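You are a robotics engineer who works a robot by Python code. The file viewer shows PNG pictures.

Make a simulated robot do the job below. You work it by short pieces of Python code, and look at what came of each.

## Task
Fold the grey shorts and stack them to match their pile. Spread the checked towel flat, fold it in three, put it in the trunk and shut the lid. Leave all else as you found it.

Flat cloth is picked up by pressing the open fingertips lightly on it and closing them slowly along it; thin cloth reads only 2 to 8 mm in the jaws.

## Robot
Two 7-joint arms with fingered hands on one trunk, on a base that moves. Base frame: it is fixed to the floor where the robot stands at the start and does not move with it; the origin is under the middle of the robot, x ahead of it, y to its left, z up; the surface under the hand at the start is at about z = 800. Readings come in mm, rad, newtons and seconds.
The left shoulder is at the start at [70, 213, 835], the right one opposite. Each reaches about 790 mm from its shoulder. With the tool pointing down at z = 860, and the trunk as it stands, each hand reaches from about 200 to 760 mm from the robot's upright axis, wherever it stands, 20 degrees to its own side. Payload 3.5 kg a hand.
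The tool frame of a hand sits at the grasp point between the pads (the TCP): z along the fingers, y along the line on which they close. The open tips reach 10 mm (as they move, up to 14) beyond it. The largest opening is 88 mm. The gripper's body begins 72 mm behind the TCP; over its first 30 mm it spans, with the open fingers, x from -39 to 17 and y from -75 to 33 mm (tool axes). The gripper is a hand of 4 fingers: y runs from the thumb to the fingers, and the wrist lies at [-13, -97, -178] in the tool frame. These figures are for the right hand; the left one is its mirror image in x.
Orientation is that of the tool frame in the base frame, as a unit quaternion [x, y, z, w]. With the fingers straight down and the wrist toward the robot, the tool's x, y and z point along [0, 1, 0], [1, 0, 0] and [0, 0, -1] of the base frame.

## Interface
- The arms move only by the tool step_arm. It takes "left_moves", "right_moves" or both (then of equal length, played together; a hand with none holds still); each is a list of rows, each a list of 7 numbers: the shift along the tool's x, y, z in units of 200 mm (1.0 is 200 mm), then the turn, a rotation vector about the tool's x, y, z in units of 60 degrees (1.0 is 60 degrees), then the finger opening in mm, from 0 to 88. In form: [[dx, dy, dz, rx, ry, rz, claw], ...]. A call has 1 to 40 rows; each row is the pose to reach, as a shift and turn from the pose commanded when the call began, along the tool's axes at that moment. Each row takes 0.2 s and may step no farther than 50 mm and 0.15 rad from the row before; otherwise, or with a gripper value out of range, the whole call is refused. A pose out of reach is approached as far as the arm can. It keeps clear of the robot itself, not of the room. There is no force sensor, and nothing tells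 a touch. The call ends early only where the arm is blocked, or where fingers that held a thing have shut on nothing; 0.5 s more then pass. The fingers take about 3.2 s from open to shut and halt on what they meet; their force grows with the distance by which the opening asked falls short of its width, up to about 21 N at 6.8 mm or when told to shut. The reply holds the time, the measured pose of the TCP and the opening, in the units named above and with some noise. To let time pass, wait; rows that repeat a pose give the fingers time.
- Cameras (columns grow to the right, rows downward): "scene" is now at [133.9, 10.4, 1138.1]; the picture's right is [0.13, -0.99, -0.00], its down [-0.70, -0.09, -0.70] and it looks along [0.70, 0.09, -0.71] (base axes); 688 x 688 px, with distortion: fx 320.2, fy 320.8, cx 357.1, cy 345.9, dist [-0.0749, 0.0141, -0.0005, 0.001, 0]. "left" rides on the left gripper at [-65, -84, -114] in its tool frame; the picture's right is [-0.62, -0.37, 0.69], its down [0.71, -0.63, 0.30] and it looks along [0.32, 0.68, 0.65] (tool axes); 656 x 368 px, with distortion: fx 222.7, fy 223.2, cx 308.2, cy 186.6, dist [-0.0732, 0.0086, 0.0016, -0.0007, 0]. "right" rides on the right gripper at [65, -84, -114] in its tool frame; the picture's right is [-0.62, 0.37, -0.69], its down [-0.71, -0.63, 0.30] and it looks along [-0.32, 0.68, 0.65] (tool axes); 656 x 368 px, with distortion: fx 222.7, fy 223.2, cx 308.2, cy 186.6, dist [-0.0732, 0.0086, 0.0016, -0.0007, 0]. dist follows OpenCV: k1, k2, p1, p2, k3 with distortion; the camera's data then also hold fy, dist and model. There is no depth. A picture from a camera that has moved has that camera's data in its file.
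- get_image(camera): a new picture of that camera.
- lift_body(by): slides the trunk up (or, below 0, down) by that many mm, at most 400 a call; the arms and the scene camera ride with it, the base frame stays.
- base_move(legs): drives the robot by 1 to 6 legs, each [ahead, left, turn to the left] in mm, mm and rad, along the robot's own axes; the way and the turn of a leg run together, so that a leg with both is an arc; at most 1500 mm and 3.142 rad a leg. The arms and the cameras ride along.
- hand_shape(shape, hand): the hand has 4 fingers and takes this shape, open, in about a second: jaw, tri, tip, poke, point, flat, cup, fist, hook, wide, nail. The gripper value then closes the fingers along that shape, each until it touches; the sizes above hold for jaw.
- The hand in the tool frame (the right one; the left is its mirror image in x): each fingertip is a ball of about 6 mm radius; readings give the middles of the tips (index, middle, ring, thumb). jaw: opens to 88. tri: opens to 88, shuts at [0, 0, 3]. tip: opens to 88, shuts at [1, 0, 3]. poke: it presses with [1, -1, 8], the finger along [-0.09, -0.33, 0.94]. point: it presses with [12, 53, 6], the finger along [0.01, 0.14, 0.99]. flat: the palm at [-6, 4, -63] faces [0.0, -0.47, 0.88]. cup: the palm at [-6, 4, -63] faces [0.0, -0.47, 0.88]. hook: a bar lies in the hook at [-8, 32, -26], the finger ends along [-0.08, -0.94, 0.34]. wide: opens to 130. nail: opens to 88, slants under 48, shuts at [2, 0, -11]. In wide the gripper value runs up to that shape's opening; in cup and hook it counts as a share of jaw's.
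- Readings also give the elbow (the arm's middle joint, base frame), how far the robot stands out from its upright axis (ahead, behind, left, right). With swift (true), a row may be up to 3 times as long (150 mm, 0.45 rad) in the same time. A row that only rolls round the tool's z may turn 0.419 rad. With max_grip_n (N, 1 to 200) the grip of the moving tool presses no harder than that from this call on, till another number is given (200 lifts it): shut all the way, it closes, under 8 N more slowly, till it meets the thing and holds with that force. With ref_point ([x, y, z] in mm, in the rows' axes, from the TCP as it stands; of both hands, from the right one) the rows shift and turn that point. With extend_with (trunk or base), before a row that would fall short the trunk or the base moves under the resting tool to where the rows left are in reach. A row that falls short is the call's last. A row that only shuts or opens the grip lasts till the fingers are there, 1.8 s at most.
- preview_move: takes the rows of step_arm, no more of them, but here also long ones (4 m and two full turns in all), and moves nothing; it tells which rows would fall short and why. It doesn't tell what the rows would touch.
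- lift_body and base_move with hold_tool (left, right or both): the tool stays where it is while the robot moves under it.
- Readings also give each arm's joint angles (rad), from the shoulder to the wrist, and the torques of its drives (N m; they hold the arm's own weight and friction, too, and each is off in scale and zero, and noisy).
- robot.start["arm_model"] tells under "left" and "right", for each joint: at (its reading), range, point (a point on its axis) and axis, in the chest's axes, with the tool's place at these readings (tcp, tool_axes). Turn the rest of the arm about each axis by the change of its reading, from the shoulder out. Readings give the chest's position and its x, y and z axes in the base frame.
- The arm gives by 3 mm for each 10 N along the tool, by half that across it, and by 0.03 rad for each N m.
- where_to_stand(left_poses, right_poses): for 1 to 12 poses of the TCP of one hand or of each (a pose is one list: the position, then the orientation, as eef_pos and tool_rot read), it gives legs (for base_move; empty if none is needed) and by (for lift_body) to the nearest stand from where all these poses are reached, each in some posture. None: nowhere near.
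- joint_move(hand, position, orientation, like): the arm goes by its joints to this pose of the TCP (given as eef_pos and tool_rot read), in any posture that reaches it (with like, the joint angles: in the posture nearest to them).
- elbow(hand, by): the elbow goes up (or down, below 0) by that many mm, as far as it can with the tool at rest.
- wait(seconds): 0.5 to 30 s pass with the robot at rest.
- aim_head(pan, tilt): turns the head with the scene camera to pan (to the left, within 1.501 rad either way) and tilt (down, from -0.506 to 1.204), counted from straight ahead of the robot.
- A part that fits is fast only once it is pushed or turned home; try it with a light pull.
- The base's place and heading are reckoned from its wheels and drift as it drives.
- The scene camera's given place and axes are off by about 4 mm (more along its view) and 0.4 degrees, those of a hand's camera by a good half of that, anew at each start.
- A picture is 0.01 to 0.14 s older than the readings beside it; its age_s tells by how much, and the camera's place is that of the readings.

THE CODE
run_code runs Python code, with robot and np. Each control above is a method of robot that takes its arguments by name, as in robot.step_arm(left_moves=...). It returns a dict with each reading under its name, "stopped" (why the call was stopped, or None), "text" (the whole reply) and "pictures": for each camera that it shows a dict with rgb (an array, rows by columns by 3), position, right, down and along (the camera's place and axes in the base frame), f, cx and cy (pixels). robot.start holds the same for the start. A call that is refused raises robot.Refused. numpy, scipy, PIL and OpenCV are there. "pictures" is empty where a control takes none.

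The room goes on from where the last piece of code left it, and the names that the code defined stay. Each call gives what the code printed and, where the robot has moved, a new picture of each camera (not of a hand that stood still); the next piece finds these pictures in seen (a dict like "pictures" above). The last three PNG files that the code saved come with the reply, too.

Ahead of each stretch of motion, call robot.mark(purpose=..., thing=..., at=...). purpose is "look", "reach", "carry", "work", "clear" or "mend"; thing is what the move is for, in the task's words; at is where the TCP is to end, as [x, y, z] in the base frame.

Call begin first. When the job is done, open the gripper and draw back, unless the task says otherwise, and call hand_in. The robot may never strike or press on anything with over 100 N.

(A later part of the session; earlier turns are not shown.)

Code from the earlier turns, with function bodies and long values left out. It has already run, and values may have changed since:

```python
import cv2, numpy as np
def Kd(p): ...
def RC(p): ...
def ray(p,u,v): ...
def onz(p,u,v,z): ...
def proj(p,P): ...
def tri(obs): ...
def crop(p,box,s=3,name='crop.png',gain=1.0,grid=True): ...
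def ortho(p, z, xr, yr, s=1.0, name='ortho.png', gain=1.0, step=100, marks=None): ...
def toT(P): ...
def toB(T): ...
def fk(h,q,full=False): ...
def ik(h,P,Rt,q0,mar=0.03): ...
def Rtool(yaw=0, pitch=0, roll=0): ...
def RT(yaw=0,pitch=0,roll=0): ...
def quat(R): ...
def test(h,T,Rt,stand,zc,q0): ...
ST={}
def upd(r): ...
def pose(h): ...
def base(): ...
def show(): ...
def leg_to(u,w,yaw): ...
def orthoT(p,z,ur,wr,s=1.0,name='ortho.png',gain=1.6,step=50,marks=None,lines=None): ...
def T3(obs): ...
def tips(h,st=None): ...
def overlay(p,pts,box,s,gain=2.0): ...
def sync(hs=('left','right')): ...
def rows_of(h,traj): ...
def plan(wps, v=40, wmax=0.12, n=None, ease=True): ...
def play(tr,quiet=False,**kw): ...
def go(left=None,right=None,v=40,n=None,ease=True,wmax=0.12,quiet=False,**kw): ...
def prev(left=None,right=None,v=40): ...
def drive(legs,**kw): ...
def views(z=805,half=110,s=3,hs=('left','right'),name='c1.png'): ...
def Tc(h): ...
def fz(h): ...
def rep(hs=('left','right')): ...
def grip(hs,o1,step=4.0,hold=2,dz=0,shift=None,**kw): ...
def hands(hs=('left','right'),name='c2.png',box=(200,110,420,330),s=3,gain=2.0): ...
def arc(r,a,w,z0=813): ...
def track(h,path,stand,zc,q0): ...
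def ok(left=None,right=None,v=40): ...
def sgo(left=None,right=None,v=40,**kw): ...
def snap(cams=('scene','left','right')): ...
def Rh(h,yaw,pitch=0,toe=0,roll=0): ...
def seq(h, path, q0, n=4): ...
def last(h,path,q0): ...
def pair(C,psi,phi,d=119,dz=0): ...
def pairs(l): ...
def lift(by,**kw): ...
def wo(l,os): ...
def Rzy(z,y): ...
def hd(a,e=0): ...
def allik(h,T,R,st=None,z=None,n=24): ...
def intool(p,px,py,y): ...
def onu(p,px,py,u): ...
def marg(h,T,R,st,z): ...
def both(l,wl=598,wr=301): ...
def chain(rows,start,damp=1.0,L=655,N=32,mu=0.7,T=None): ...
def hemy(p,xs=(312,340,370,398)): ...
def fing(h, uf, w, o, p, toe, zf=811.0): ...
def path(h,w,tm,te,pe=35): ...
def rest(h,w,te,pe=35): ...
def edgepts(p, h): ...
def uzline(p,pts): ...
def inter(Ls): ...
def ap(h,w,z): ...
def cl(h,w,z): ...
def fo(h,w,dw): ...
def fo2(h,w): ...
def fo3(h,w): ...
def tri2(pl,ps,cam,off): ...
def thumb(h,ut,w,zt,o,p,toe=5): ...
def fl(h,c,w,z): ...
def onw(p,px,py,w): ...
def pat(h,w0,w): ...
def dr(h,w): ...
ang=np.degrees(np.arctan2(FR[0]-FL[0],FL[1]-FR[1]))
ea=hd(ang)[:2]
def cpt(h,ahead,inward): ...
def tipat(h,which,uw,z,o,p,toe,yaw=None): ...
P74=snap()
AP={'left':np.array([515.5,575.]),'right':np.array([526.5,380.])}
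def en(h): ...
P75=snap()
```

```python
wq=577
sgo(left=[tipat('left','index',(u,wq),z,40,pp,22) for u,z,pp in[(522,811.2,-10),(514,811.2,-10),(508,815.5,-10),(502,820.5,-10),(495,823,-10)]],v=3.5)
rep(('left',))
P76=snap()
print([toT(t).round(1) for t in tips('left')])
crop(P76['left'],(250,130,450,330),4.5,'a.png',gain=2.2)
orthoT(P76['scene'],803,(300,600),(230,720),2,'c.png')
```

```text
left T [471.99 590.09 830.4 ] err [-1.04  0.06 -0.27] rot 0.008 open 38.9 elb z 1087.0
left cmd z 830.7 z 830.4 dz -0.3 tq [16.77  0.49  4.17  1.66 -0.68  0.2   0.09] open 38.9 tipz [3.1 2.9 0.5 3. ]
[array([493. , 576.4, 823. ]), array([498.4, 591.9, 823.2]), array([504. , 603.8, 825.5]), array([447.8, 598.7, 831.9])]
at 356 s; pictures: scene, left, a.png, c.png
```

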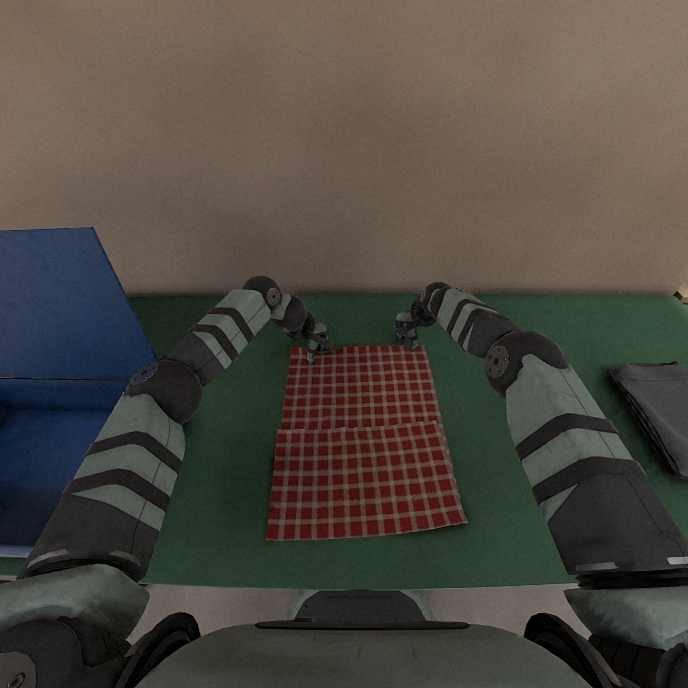

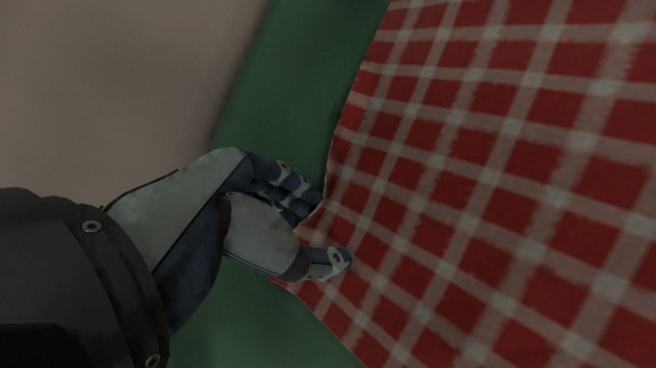

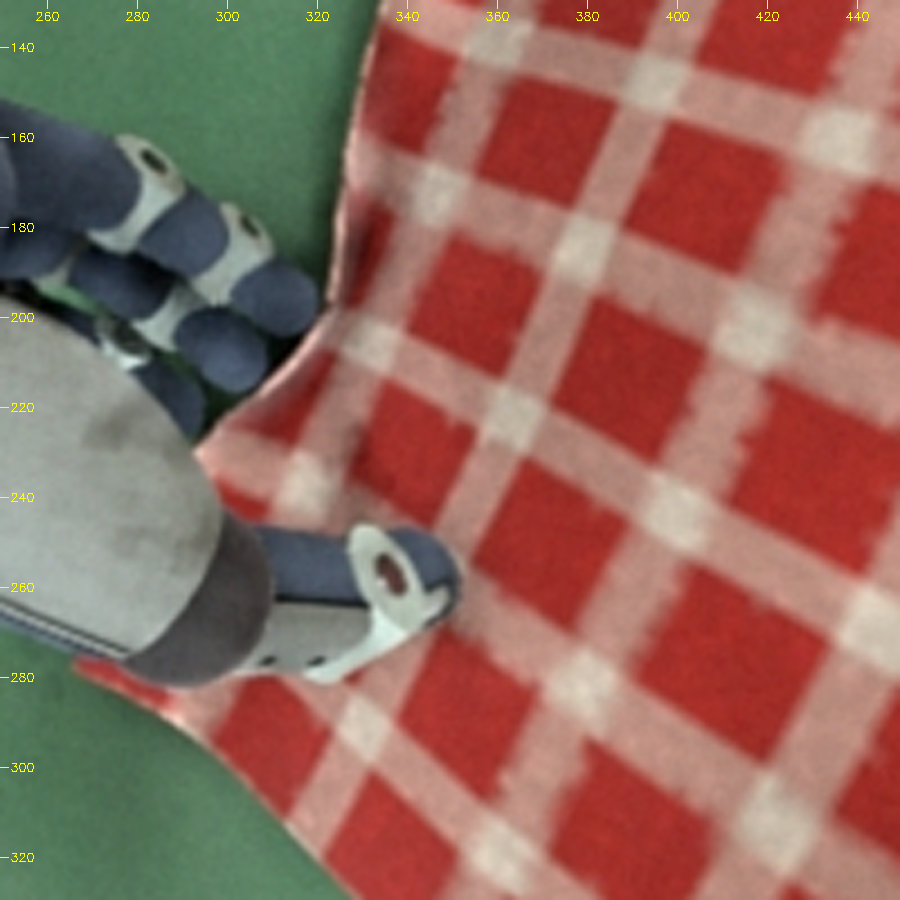

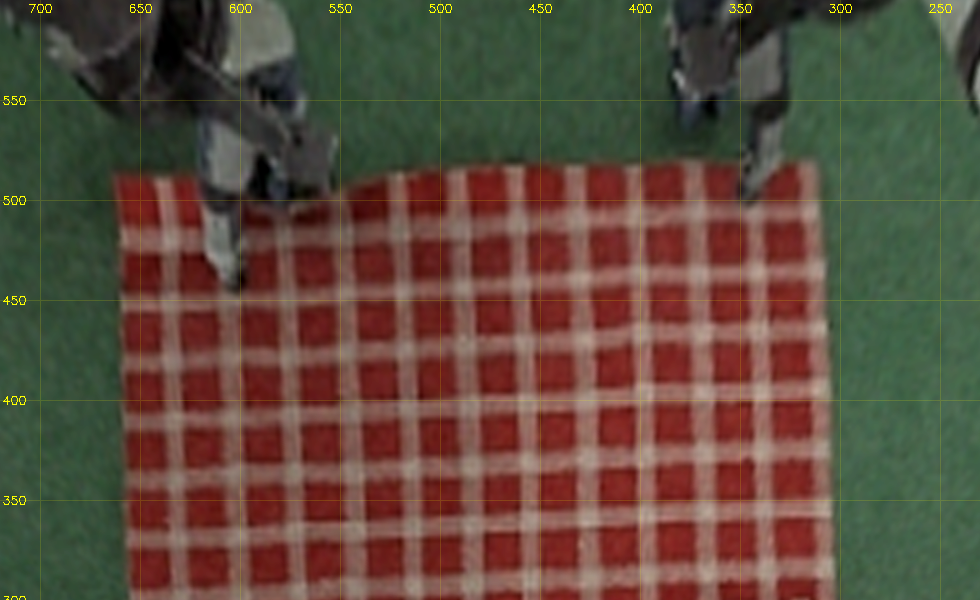

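```python
print([onu(P76['left'],323,199,u).round(1) for u in(483,486,489)])
wp=[tipat('left','index',(492,590),821,40,-10,16),tipat('left','index',(489,622),820,34,-8,6),tipat('left','index',(488,622),820,16,-6,6),tipat('left','index',(487,622),820,0,-4,6)]
tr=plan({'left':wp},v=8);tr['left']+=[tr['left'][-1]]*3
r=play(tr);rep(('left',))
P77=snap()
print([toT(t).round(1) for t in tips('left')],np.array(ST['left_fingertips']).tolist())
crop(P77['left'],(250,130,450,330),4.5,'a.png',gain=2.2)
orthoT(P77['scene'],803,(300,600),(230,720),2,'c.png')
```

```text
[array([483. , 571.9, 828.2]), array([486. , 572.6, 823.9]), array([489. , 573.4, 819.7])]
left T [480.53 626.87 823.3 ] err [-1.01 -0.46 -0.31] rot 0.005 open 0.0 elb z 1072.0
left cmd z 823.6 z 823.3 dz -0.3 tq [16.37  0.32  4.87  1.38 -0.77  0.25  0.03] open 0.0 tipz [ 2.2  2.8 -0.2  1.9]
[array([480.3, 620.6, 821.1]), array([478.6, 635.9, 820.7]), array([480.5, 650.4, 823.7]), array([485.5, 627.4, 821. ])] [[-6.3, 0.3, 2.2], [8.9, -2.3, 2.8], [23.5, -1.4, -0.2], [0.8, 5.1, 1.9]]
at 360 s; pictures: scene, left, a.png, c.png
```

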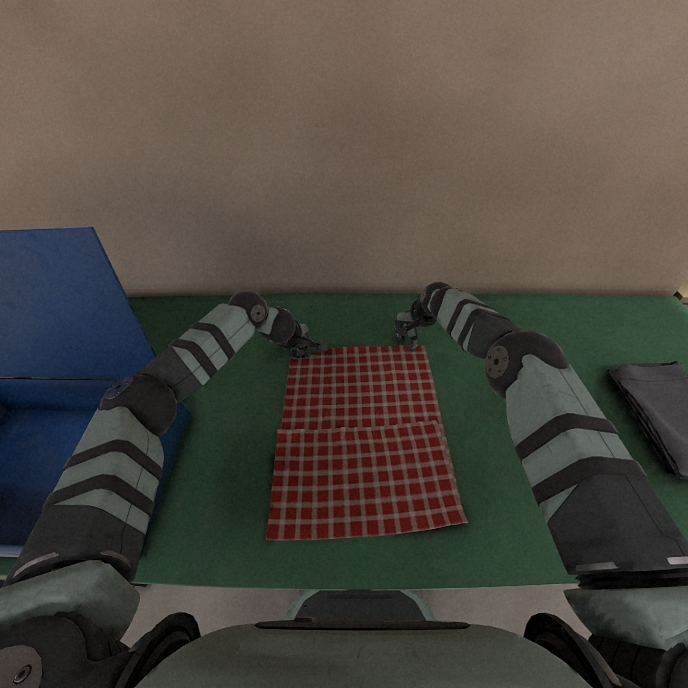

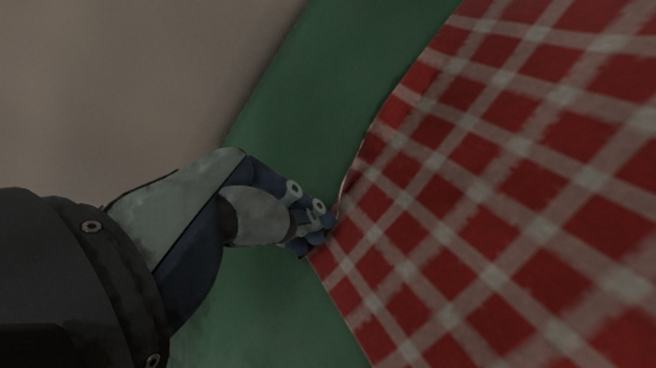

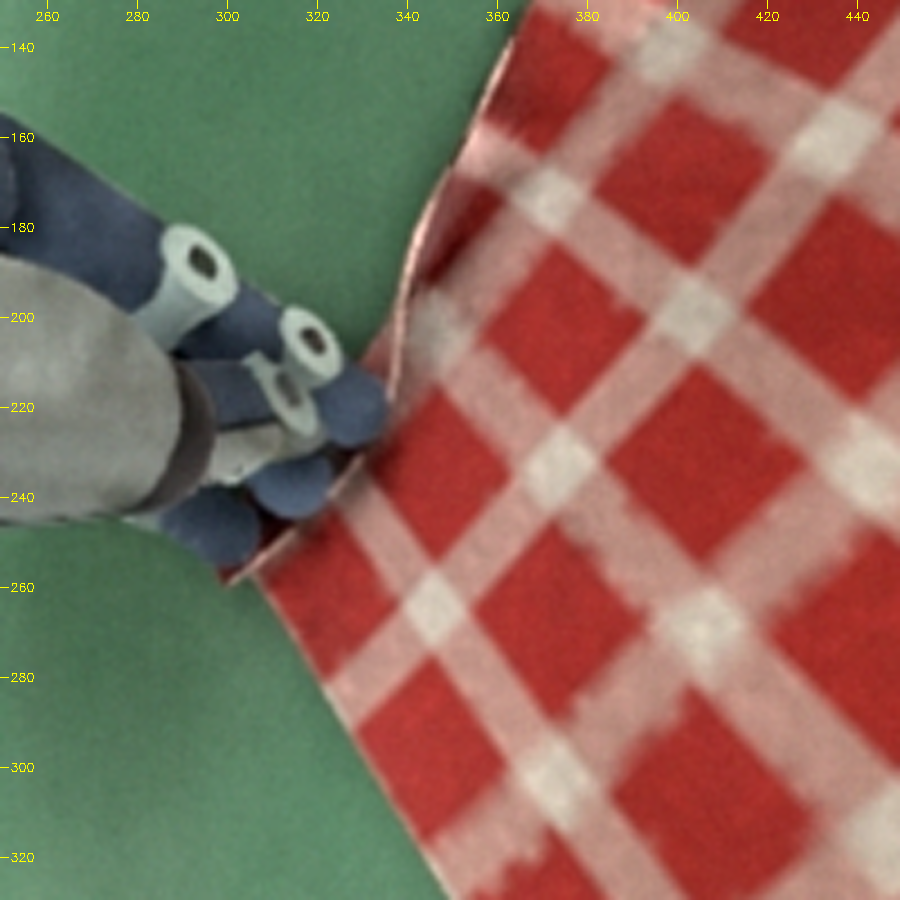

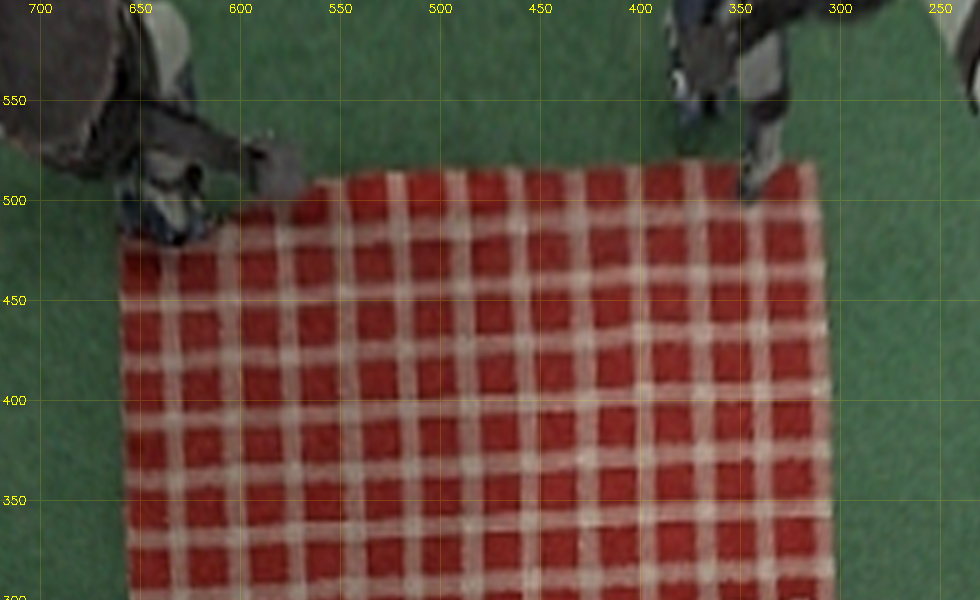

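```python
robot.mark(purpose='mend',thing='checked towel',at=toB(tipat('left','index',(495,622),815,30,-8,6)[0]).tolist())
wp=[tipat('left','index',(501,622),823,0,-16,6),tipat('left','index',(497,622),822,18,-20,6),tipat('left','index',(496,622),819,34,-18,6),tipat('left','index',(495.5,622),814.5,32,-8,6)]
sgo(left=wp,v=8,wmax=0.09);rep(('left',))
P78=snap()
print([toT(t).round(1) for t in tips('left')])
crop(P78['left'],(250,130,450,330),4.5,'a.png',gain=2.2)
orthoT(P78['scene'],803,(300,600),(230,720),2,'c.png')
```

```text
left T [473.5  628.62 820.4 ] err [-0.99  0.36 -0.33] rot 0.005 open 29.7 elb z 1065.0
left cmd z 820.7 z 820.4 dz -0.3 tq [16.71 -0.26  4.84  1.88 -0.65  0.12  0.  ] open 29.7 tipz [ 3.7  3.1 -0.2  2.8]
[array([494.4, 622.4, 813.6]), array([495.2, 635.7, 814.2]), array([496.6, 651.4, 817.4]), array([450.4, 630.6, 820.9])]
at 363 s; pictures: scene, left, a.png, c.png
```

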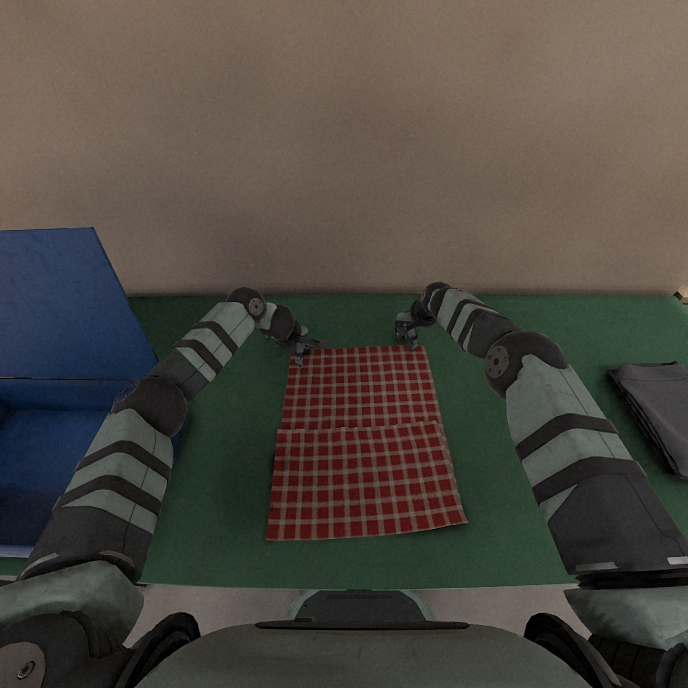

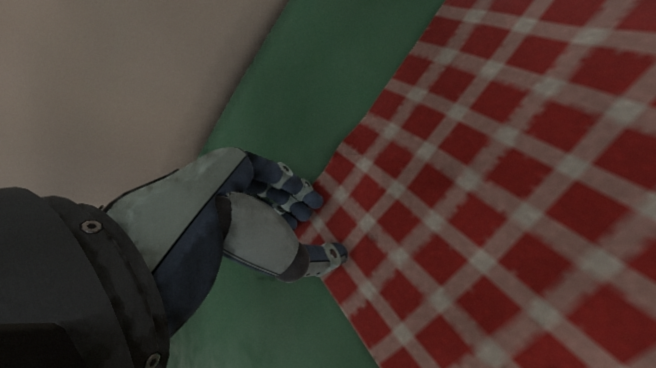

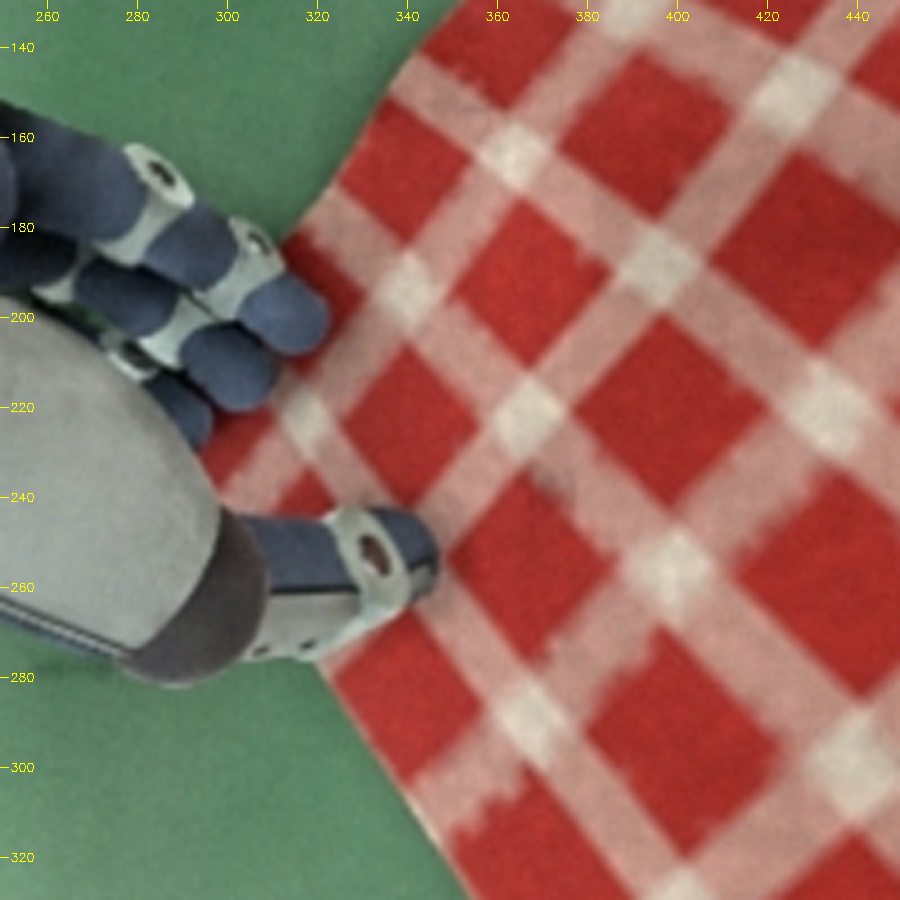

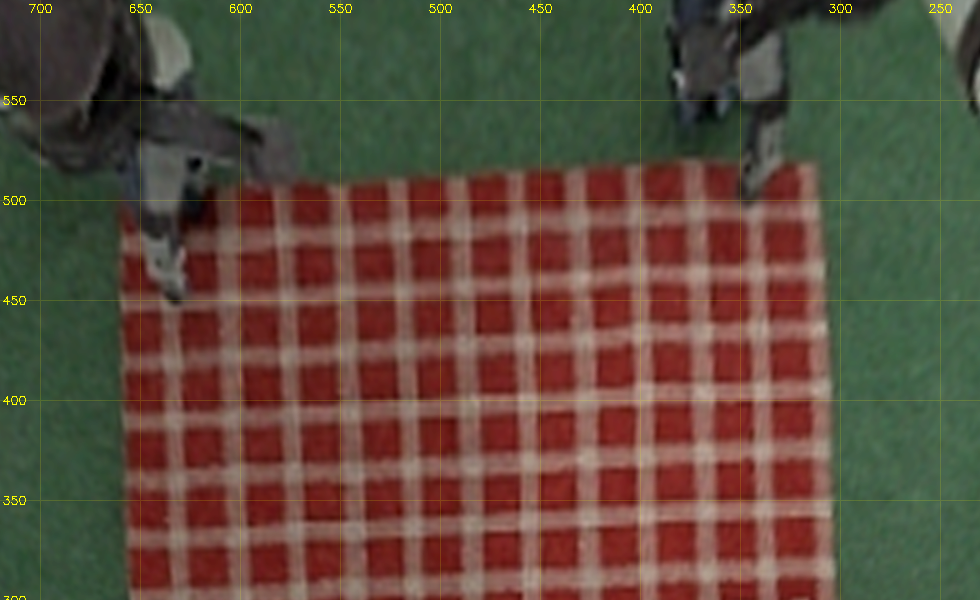

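```python
B=P78['left']
print([toT(onz(B,*q,803.5)).round(1) for q in[(313,180),(324,169),(335,152),(343,140),(352,131),(372,107),(393,77)]])
crop(B,(300,60,420,200),6,'b.png',gain=2.2)
wq=577
wp=[tipat('left','index',(505,612),822,36,-9,10),tipat('left','index',(522,585),820,40,-10,18),tipat('left','index',(524,wq),812,40,-10,20)]+[tipat('left','index',(u,wq),z,40,-10,20) for u,z in[(521,811),(514,811)]]
sgo(left=wp,v=8)
sgo(left=[tipat('left','index',(u,wq),z,40,-10,20) for u,z in[(508,815),(502,818),(496,815.5)]],v=3.5)
rep(('left',))
P79=snap()
print([toT(t).round(1) for t in tips('left')])
crop(P79['left'],(250,130,450,330),4.5,'a.png',gain=2.2)
orthoT(P79['scene'],803,(300,600),(230,720),2,'c.png')
```

```text
[array([518.9, 615.3, 803.5]), array([516.9, 601.8, 803.5]), array([518.8, 585.5, 803.5]), array([520. , 574.1, 803.5]), array([518.4, 564.3, 803.5]), array([517.5, 541.2, 803.5]), array([519.4, 515.2, 803.5])]
left T [491.47 589.48 819.5 ] err [-0.12  0.22  0.83] rot 0.004 open 39.2 elb z 1082.9
left T [473.4  589.25 823.3 ] err [-0.19 -0.01  0.13] rot 0.004 open 39.2 elb z 1070.9
left cmd z 823.2 z 823.3 dz 0.1 tq [17.11 -0.4   3.7   2.05 -0.71  0.03 -0.01] open 39.2 tipz [ 4.5  2.9 -0.3  2.3]
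[array([495.1, 577.9, 814.4]), array([500.4, 591.3, 815.8]), array([506.1, 603.6, 818.7]), array([447.4, 596.9, 825.8])]
at 368 s; pictures: scene, left, b.png, a.png, c.png
```

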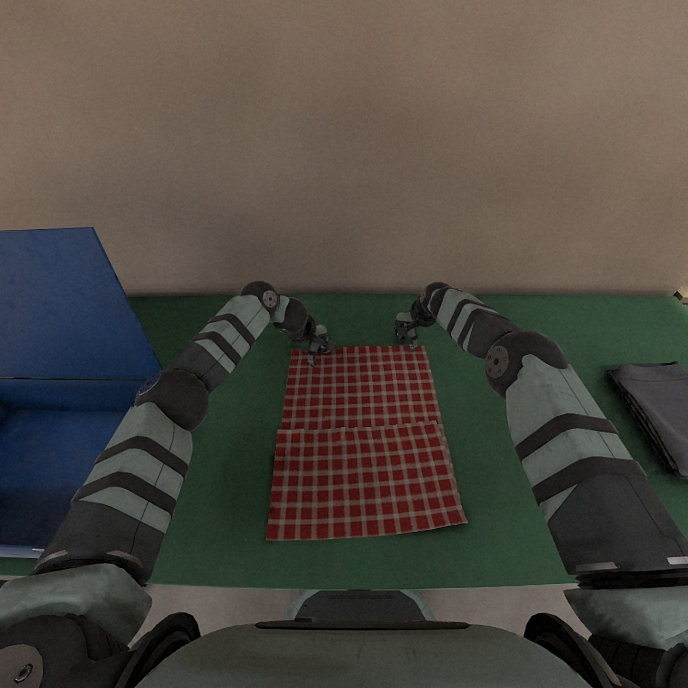

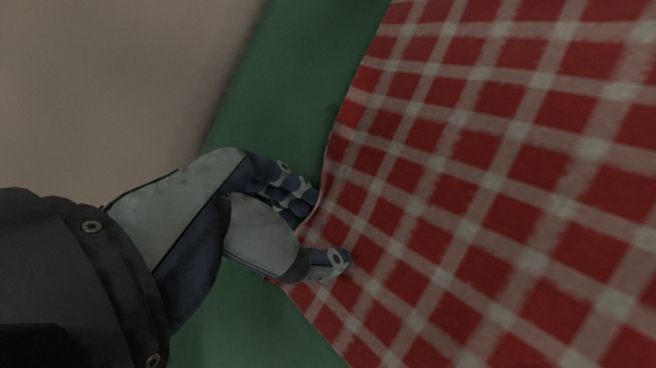

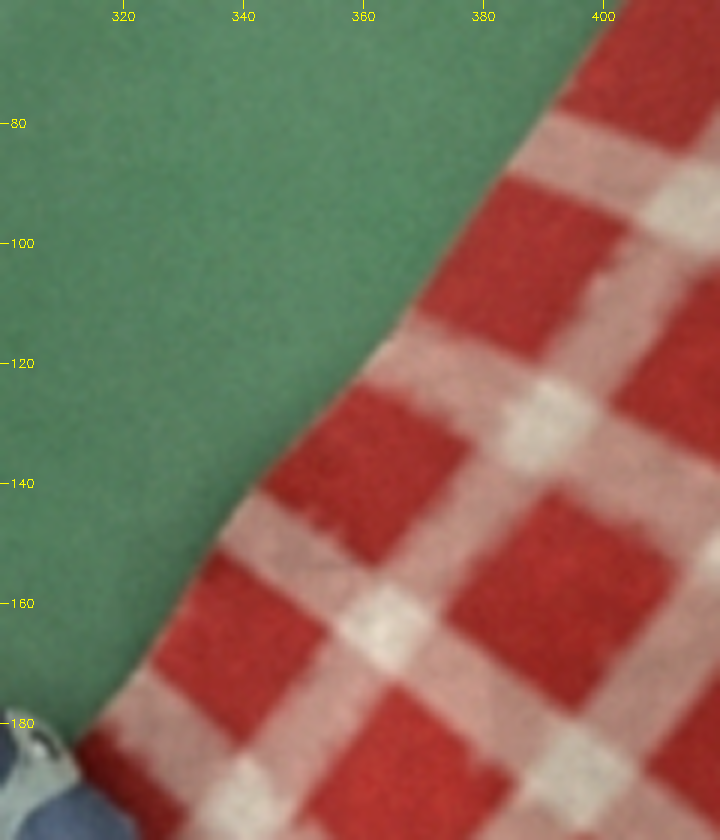

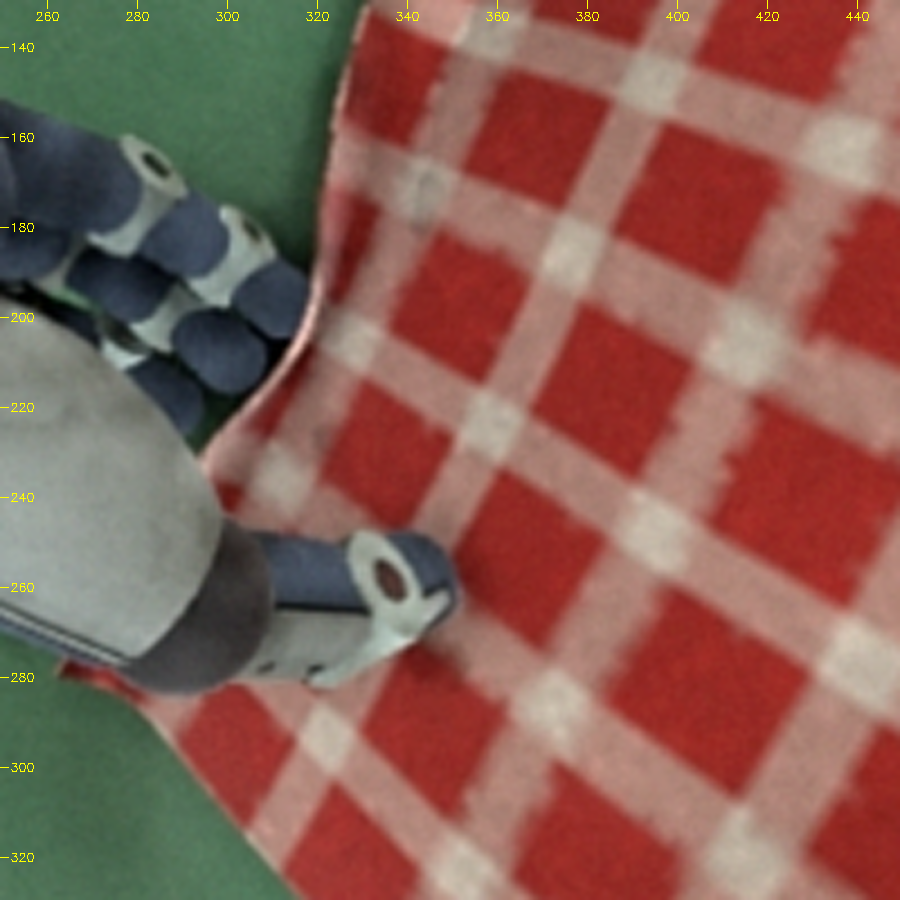

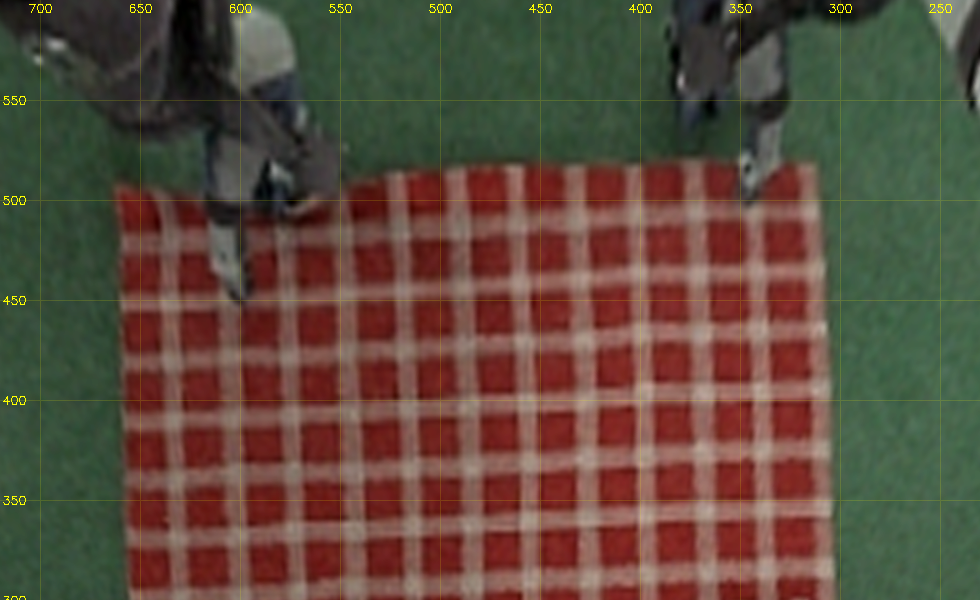

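```python
B=P79['left']
print([onu(B,318,200,u).round(1) for u in(482,485,488)],[toT(onz(B,*q,805)).round(1) for q in[(327,205),(360,224),(344,171),(377,186)]])
wp=[tipat('left','index',(495.5,592),814.5,36,-8,14),tipat('left','index',(495.5,622),814,28,-4,6),tipat('left','index',(495,622),814,14,-2,6),tipat('left','index',(494.5,622),814,0,-1,6)]
tr=plan({'left':wp},v=8);tr['left']+=[tr['left'][-1]]*3
r=play(tr);rep(('left',))
P80=snap()
print([toT(t).round(1) for t in tips('left')],np.array(ST['left_fingertips']).tolist())
crop(P80['left'],(250,130,450,330),4.5,'a.png',gain=2.2)
```

```text
[array([482. , 572. , 829.5]), array([485. , 572.9, 825.3]), array([488. , 573.8, 821.1])] [array([489.6, 576.6, 805. ]), array([458. , 574.3, 805. ]), array([490.4, 546.9, 805. ]), array([460.7, 545.5, 805. ])]
left T [488.02 627.77 817.9 ] err [-0.84  0.43  0.6 ] rot 0.005 open 0.0 elb z 1048.0
left cmd z 817.3 z 817.9 dz 0.6 tq [16.19  0.53  4.73  2.43 -0.73  0.15  0.04] open 0.0 tipz [3.4 3.2 0.1 3.5]
[array([488.4, 621.2, 814.5]), array([489.5, 636.2, 814.7]), array([488.4, 651.2, 817.7]), array([482.3, 627.3, 814.5])] [[-6.5, 0.8, 3.4], [8.5, 1.1, 3.2], [23.4, -1.0, 0.1], [-0.8, -5.6, 3.5]]
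at 372 s; pictures: scene, left, a.png
```

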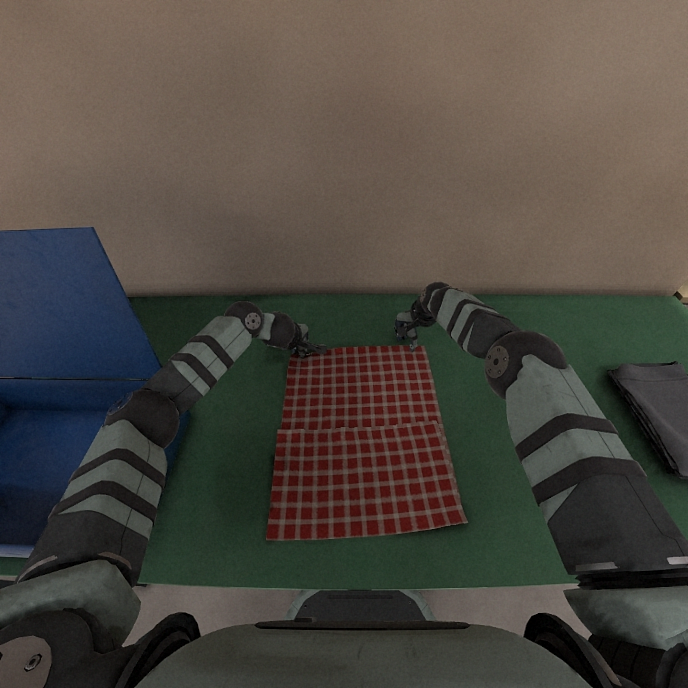

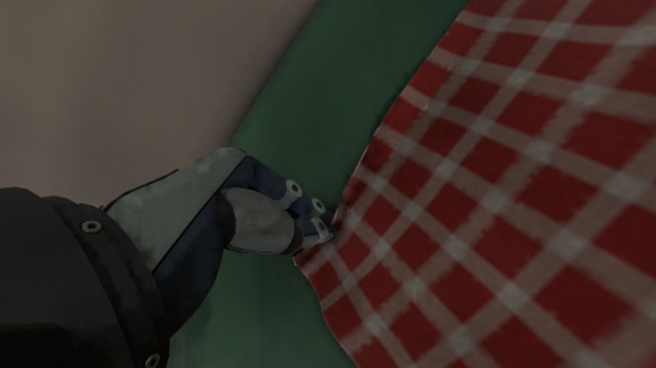

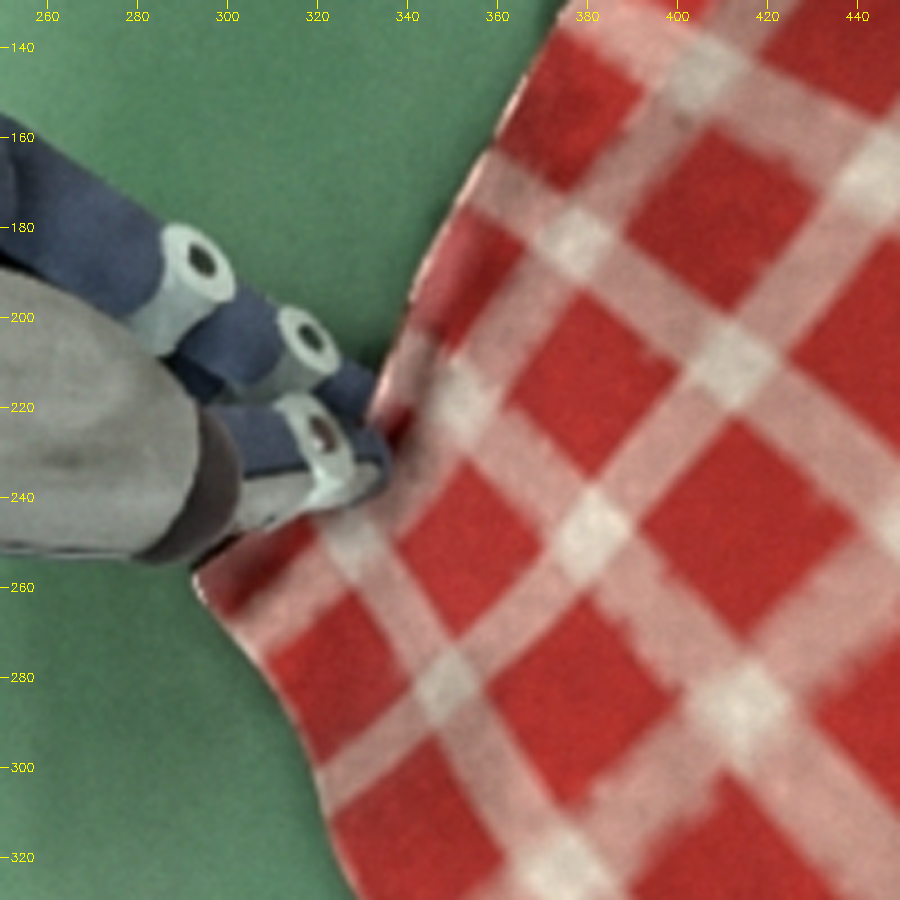

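```python
robot.mark(purpose='reach',thing='checked towel',at=toB(tipat('right','index',(535,440),815,40,-8,15)[0]).tolist())
sgo(left=[([468,625,843],Rh('left',ang,0,8),0),([440,620,880],Rh('left',ang,3,10),0)],right=[tipat('right','index',(538,400),824,40,-9,20),tipat('right','index',(535,435),822,40,-8,16)],v=12)
P81=snap()
print([toT(t).round(1) for t in tips('right')])
crop(P81['right'],(130,0,430,330),3,'a.png',gain=2.2)
orthoT(P81['scene'],803,(250,600),(230,720),2,'c.png')
```

```text
left T [439.45 619.85 879.6 ] err [-0.55 -0.15 -0.4 ] rot 0.006 open 0.0 elb z 1054.2
right T [512.8  421.54 829.2 ] err [ 0.18 -0.65  0.41] rot 0.006 open 39.8 elb z 1150.0
[array([534.3, 434.1, 823. ]), array([539.3, 419.8, 822.6]), array([543.9, 408. , 824.8]), array([487.2, 412.7, 831.5])]
at 375 s; pictures: scene, right, left, a.png, c.png
```

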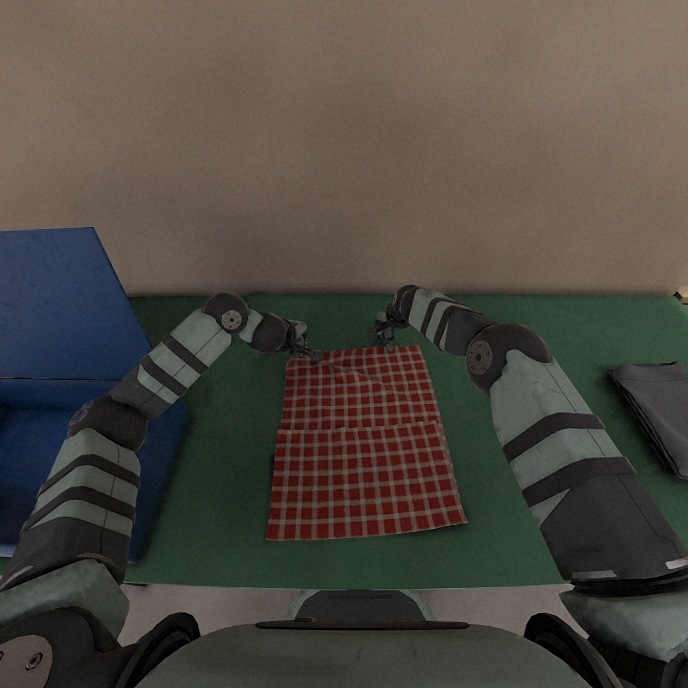

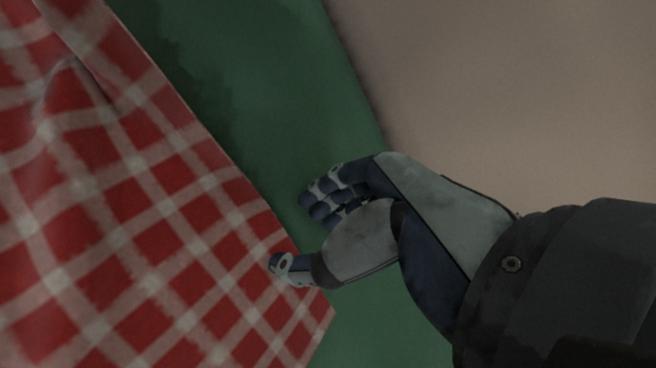

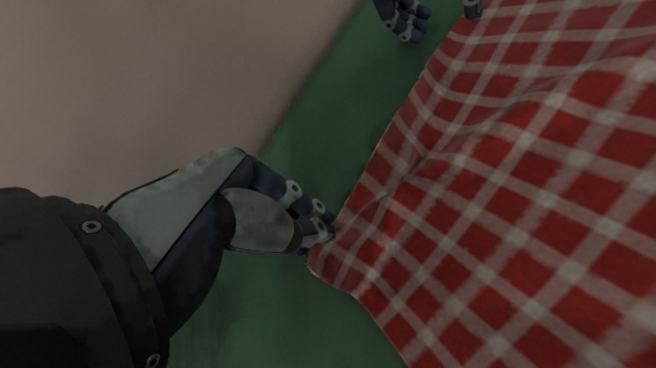

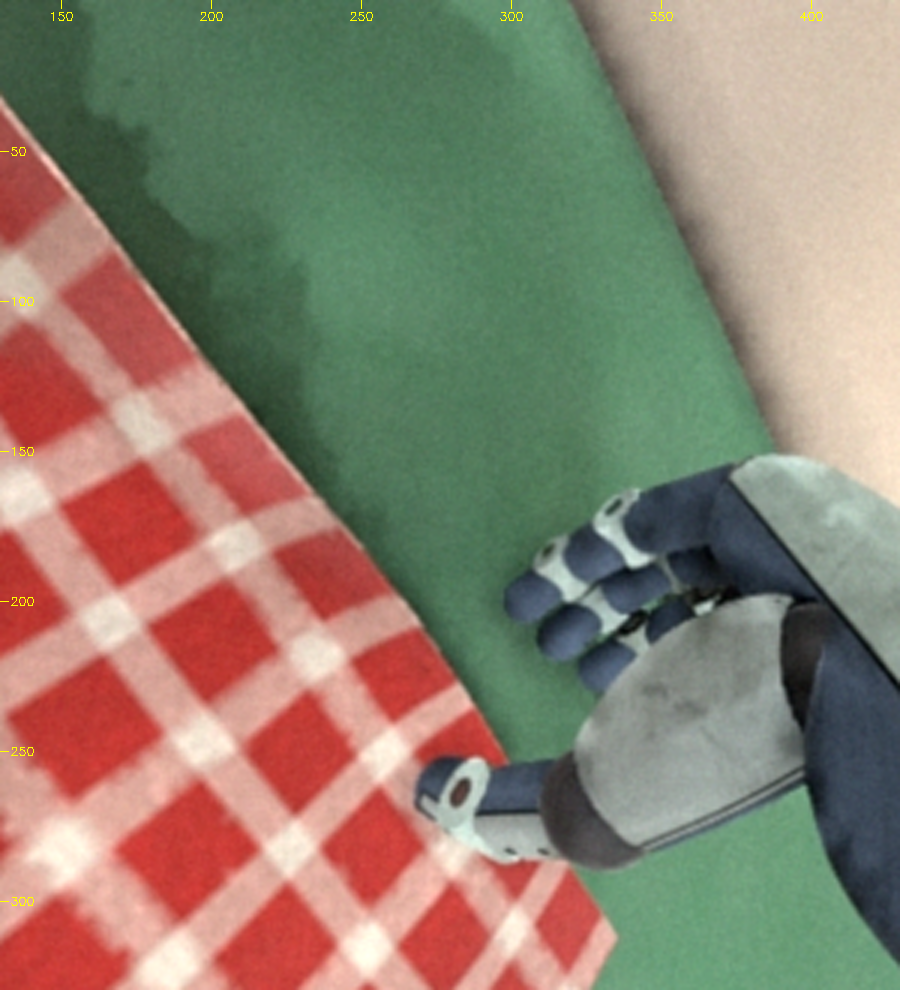

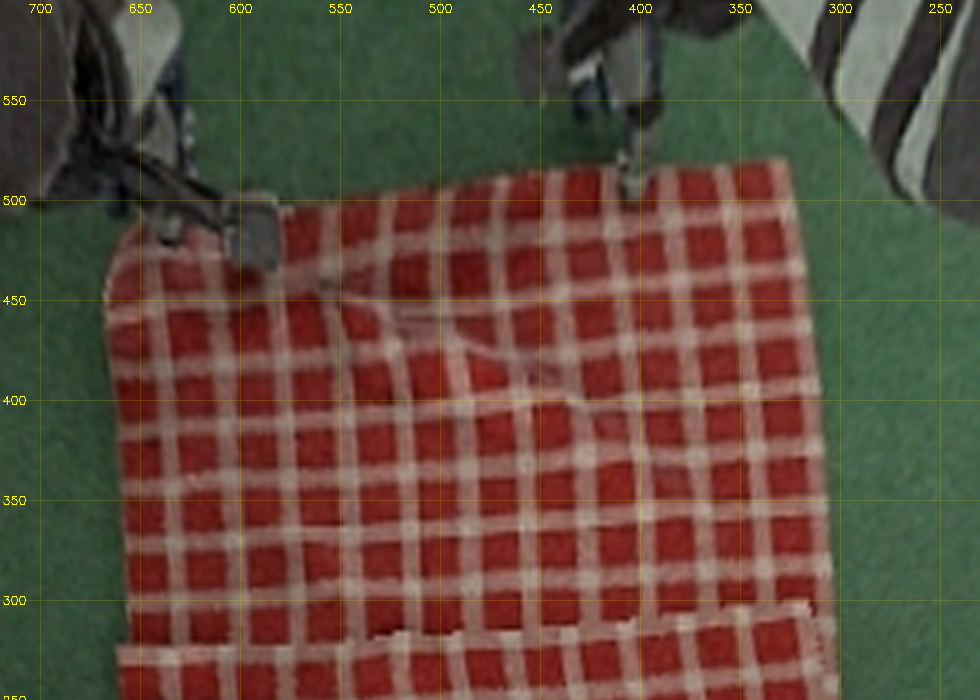

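```python
crop(P81['left'],(330,0,530,220),4.5,'a.png',gain=2.2)
A,B=P81['right'],P81['left']
for q in[(160,73),(205,128),(239,170),(267,204),(285,232),(335,312)]:
    print(q,[(toT(onz(A,*q,z)).round().tolist(),proj(B,onz(A,*q,z)[None])[0].round().tolist()) for z in(804,814,824,834,844)])
```

```text
(160, 73) [([490.0, 554.0, 804.0], [386.0, 164.0]), ([485.0, 548.0, 814.0], [388.0, 156.0]), ([481.0, 542.0, 824.0], [390.0, 148.0]), ([477.0, 535.0, 834.0], [393.0, 139.0]), ([473.0, 529.0, 844.0], [395.0, 128.0])]
(205, 128) [([500.0, 511.0, 804.0], [406.0, 124.0]), ([496.0, 507.0, 814.0], [408.0, 118.0]), ([491.0, 504.0, 824.0], [409.0, 110.0]), ([486.0, 501.0, 834.0], [411.0, 102.0]), ([481.0, 497.0, 844.0], [413.0, 93.0])]
(239, 170) [([509.0, 475.0, 804.0], [422.0, 93.0]), ([504.0, 474.0, 814.0], [423.0, 87.0]), ([498.0, 473.0, 824.0], [424.0, 80.0]), ([493.0, 472.0, 834.0], [425.0, 73.0]), ([488.0, 471.0, 844.0], [427.0, 65.0])]
(267, 204) [([517.0, 443.0, 804.0], [436.0, 65.0]), ([511.0, 444.0, 814.0], [437.0, 60.0]), ([505.0, 445.0, 824.0], [437.0, 54.0]), ([499.0, 446.0, 834.0], [438.0, 48.0]), ([493.0, 448.0, 844.0], [439.0, 41.0])]
(285, 232) [([519.0, 417.0, 804.0], [450.0, 43.0]), ([513.0, 420.0, 814.0], [450.0, 38.0]), ([507.0, 422.0, 824.0], [451.0, 33.0]), ([501.0, 425.0, 834.0], [451.0, 28.0]), ([495.0, 428.0, 844.0], [451.0, 21.0])]
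(335, 312) [([526.0, 332.0, 804.0], [496.0, -27.0]), ([519.0, 340.0, 814.0], [495.0, -30.0]), ([513.0, 349.0, 824.0], [494.0, -34.0]), ([506.0, 358.0, 834.0], [493.0, -37.0]), ([500.0, 366.0, 844.0], [492.0, -41.0])]
at 375 s; pictures: a.png
```

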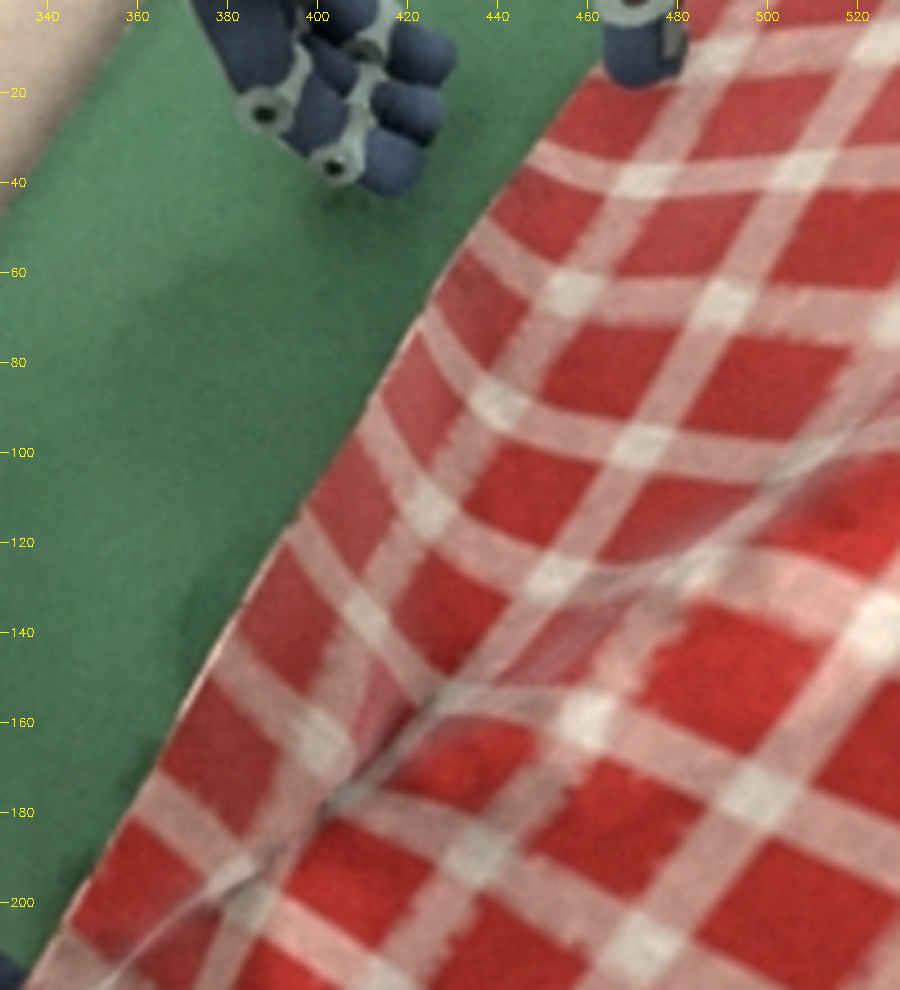

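```python
wp=[tipat('right','index',(524,425),814,40,-8,15),tipat('right','index',(501,421),814,38,-8,14),tipat('right','index',(503,395),814.5,36,-8,10),tipat('right','index',(508,364),814.5,30,-5,5)]
sgo(right=wp,v=7)
P82=snap()
print([toT(t).round(1) for t in tips('right')])
crop(P82['right'],(180,130,380,330),4.5,'a.png',gain=2.2)
orthoT(P82['scene'],803,(250,600),(230,720),2,'c.png')
```

```text
right T [488.08 355.94 819.8 ] err [-0.12 -0.37  0.28] rot 0.003 open 30.2 elb z 1192.0
[array([507.9, 362.3, 814.5]), array([508.3, 349.1, 815.8]), array([512.7, 334.9, 818.4]), array([467.2, 352.8, 819.6])]
at 379 s; pictures: scene, right, a.png, c.png
```

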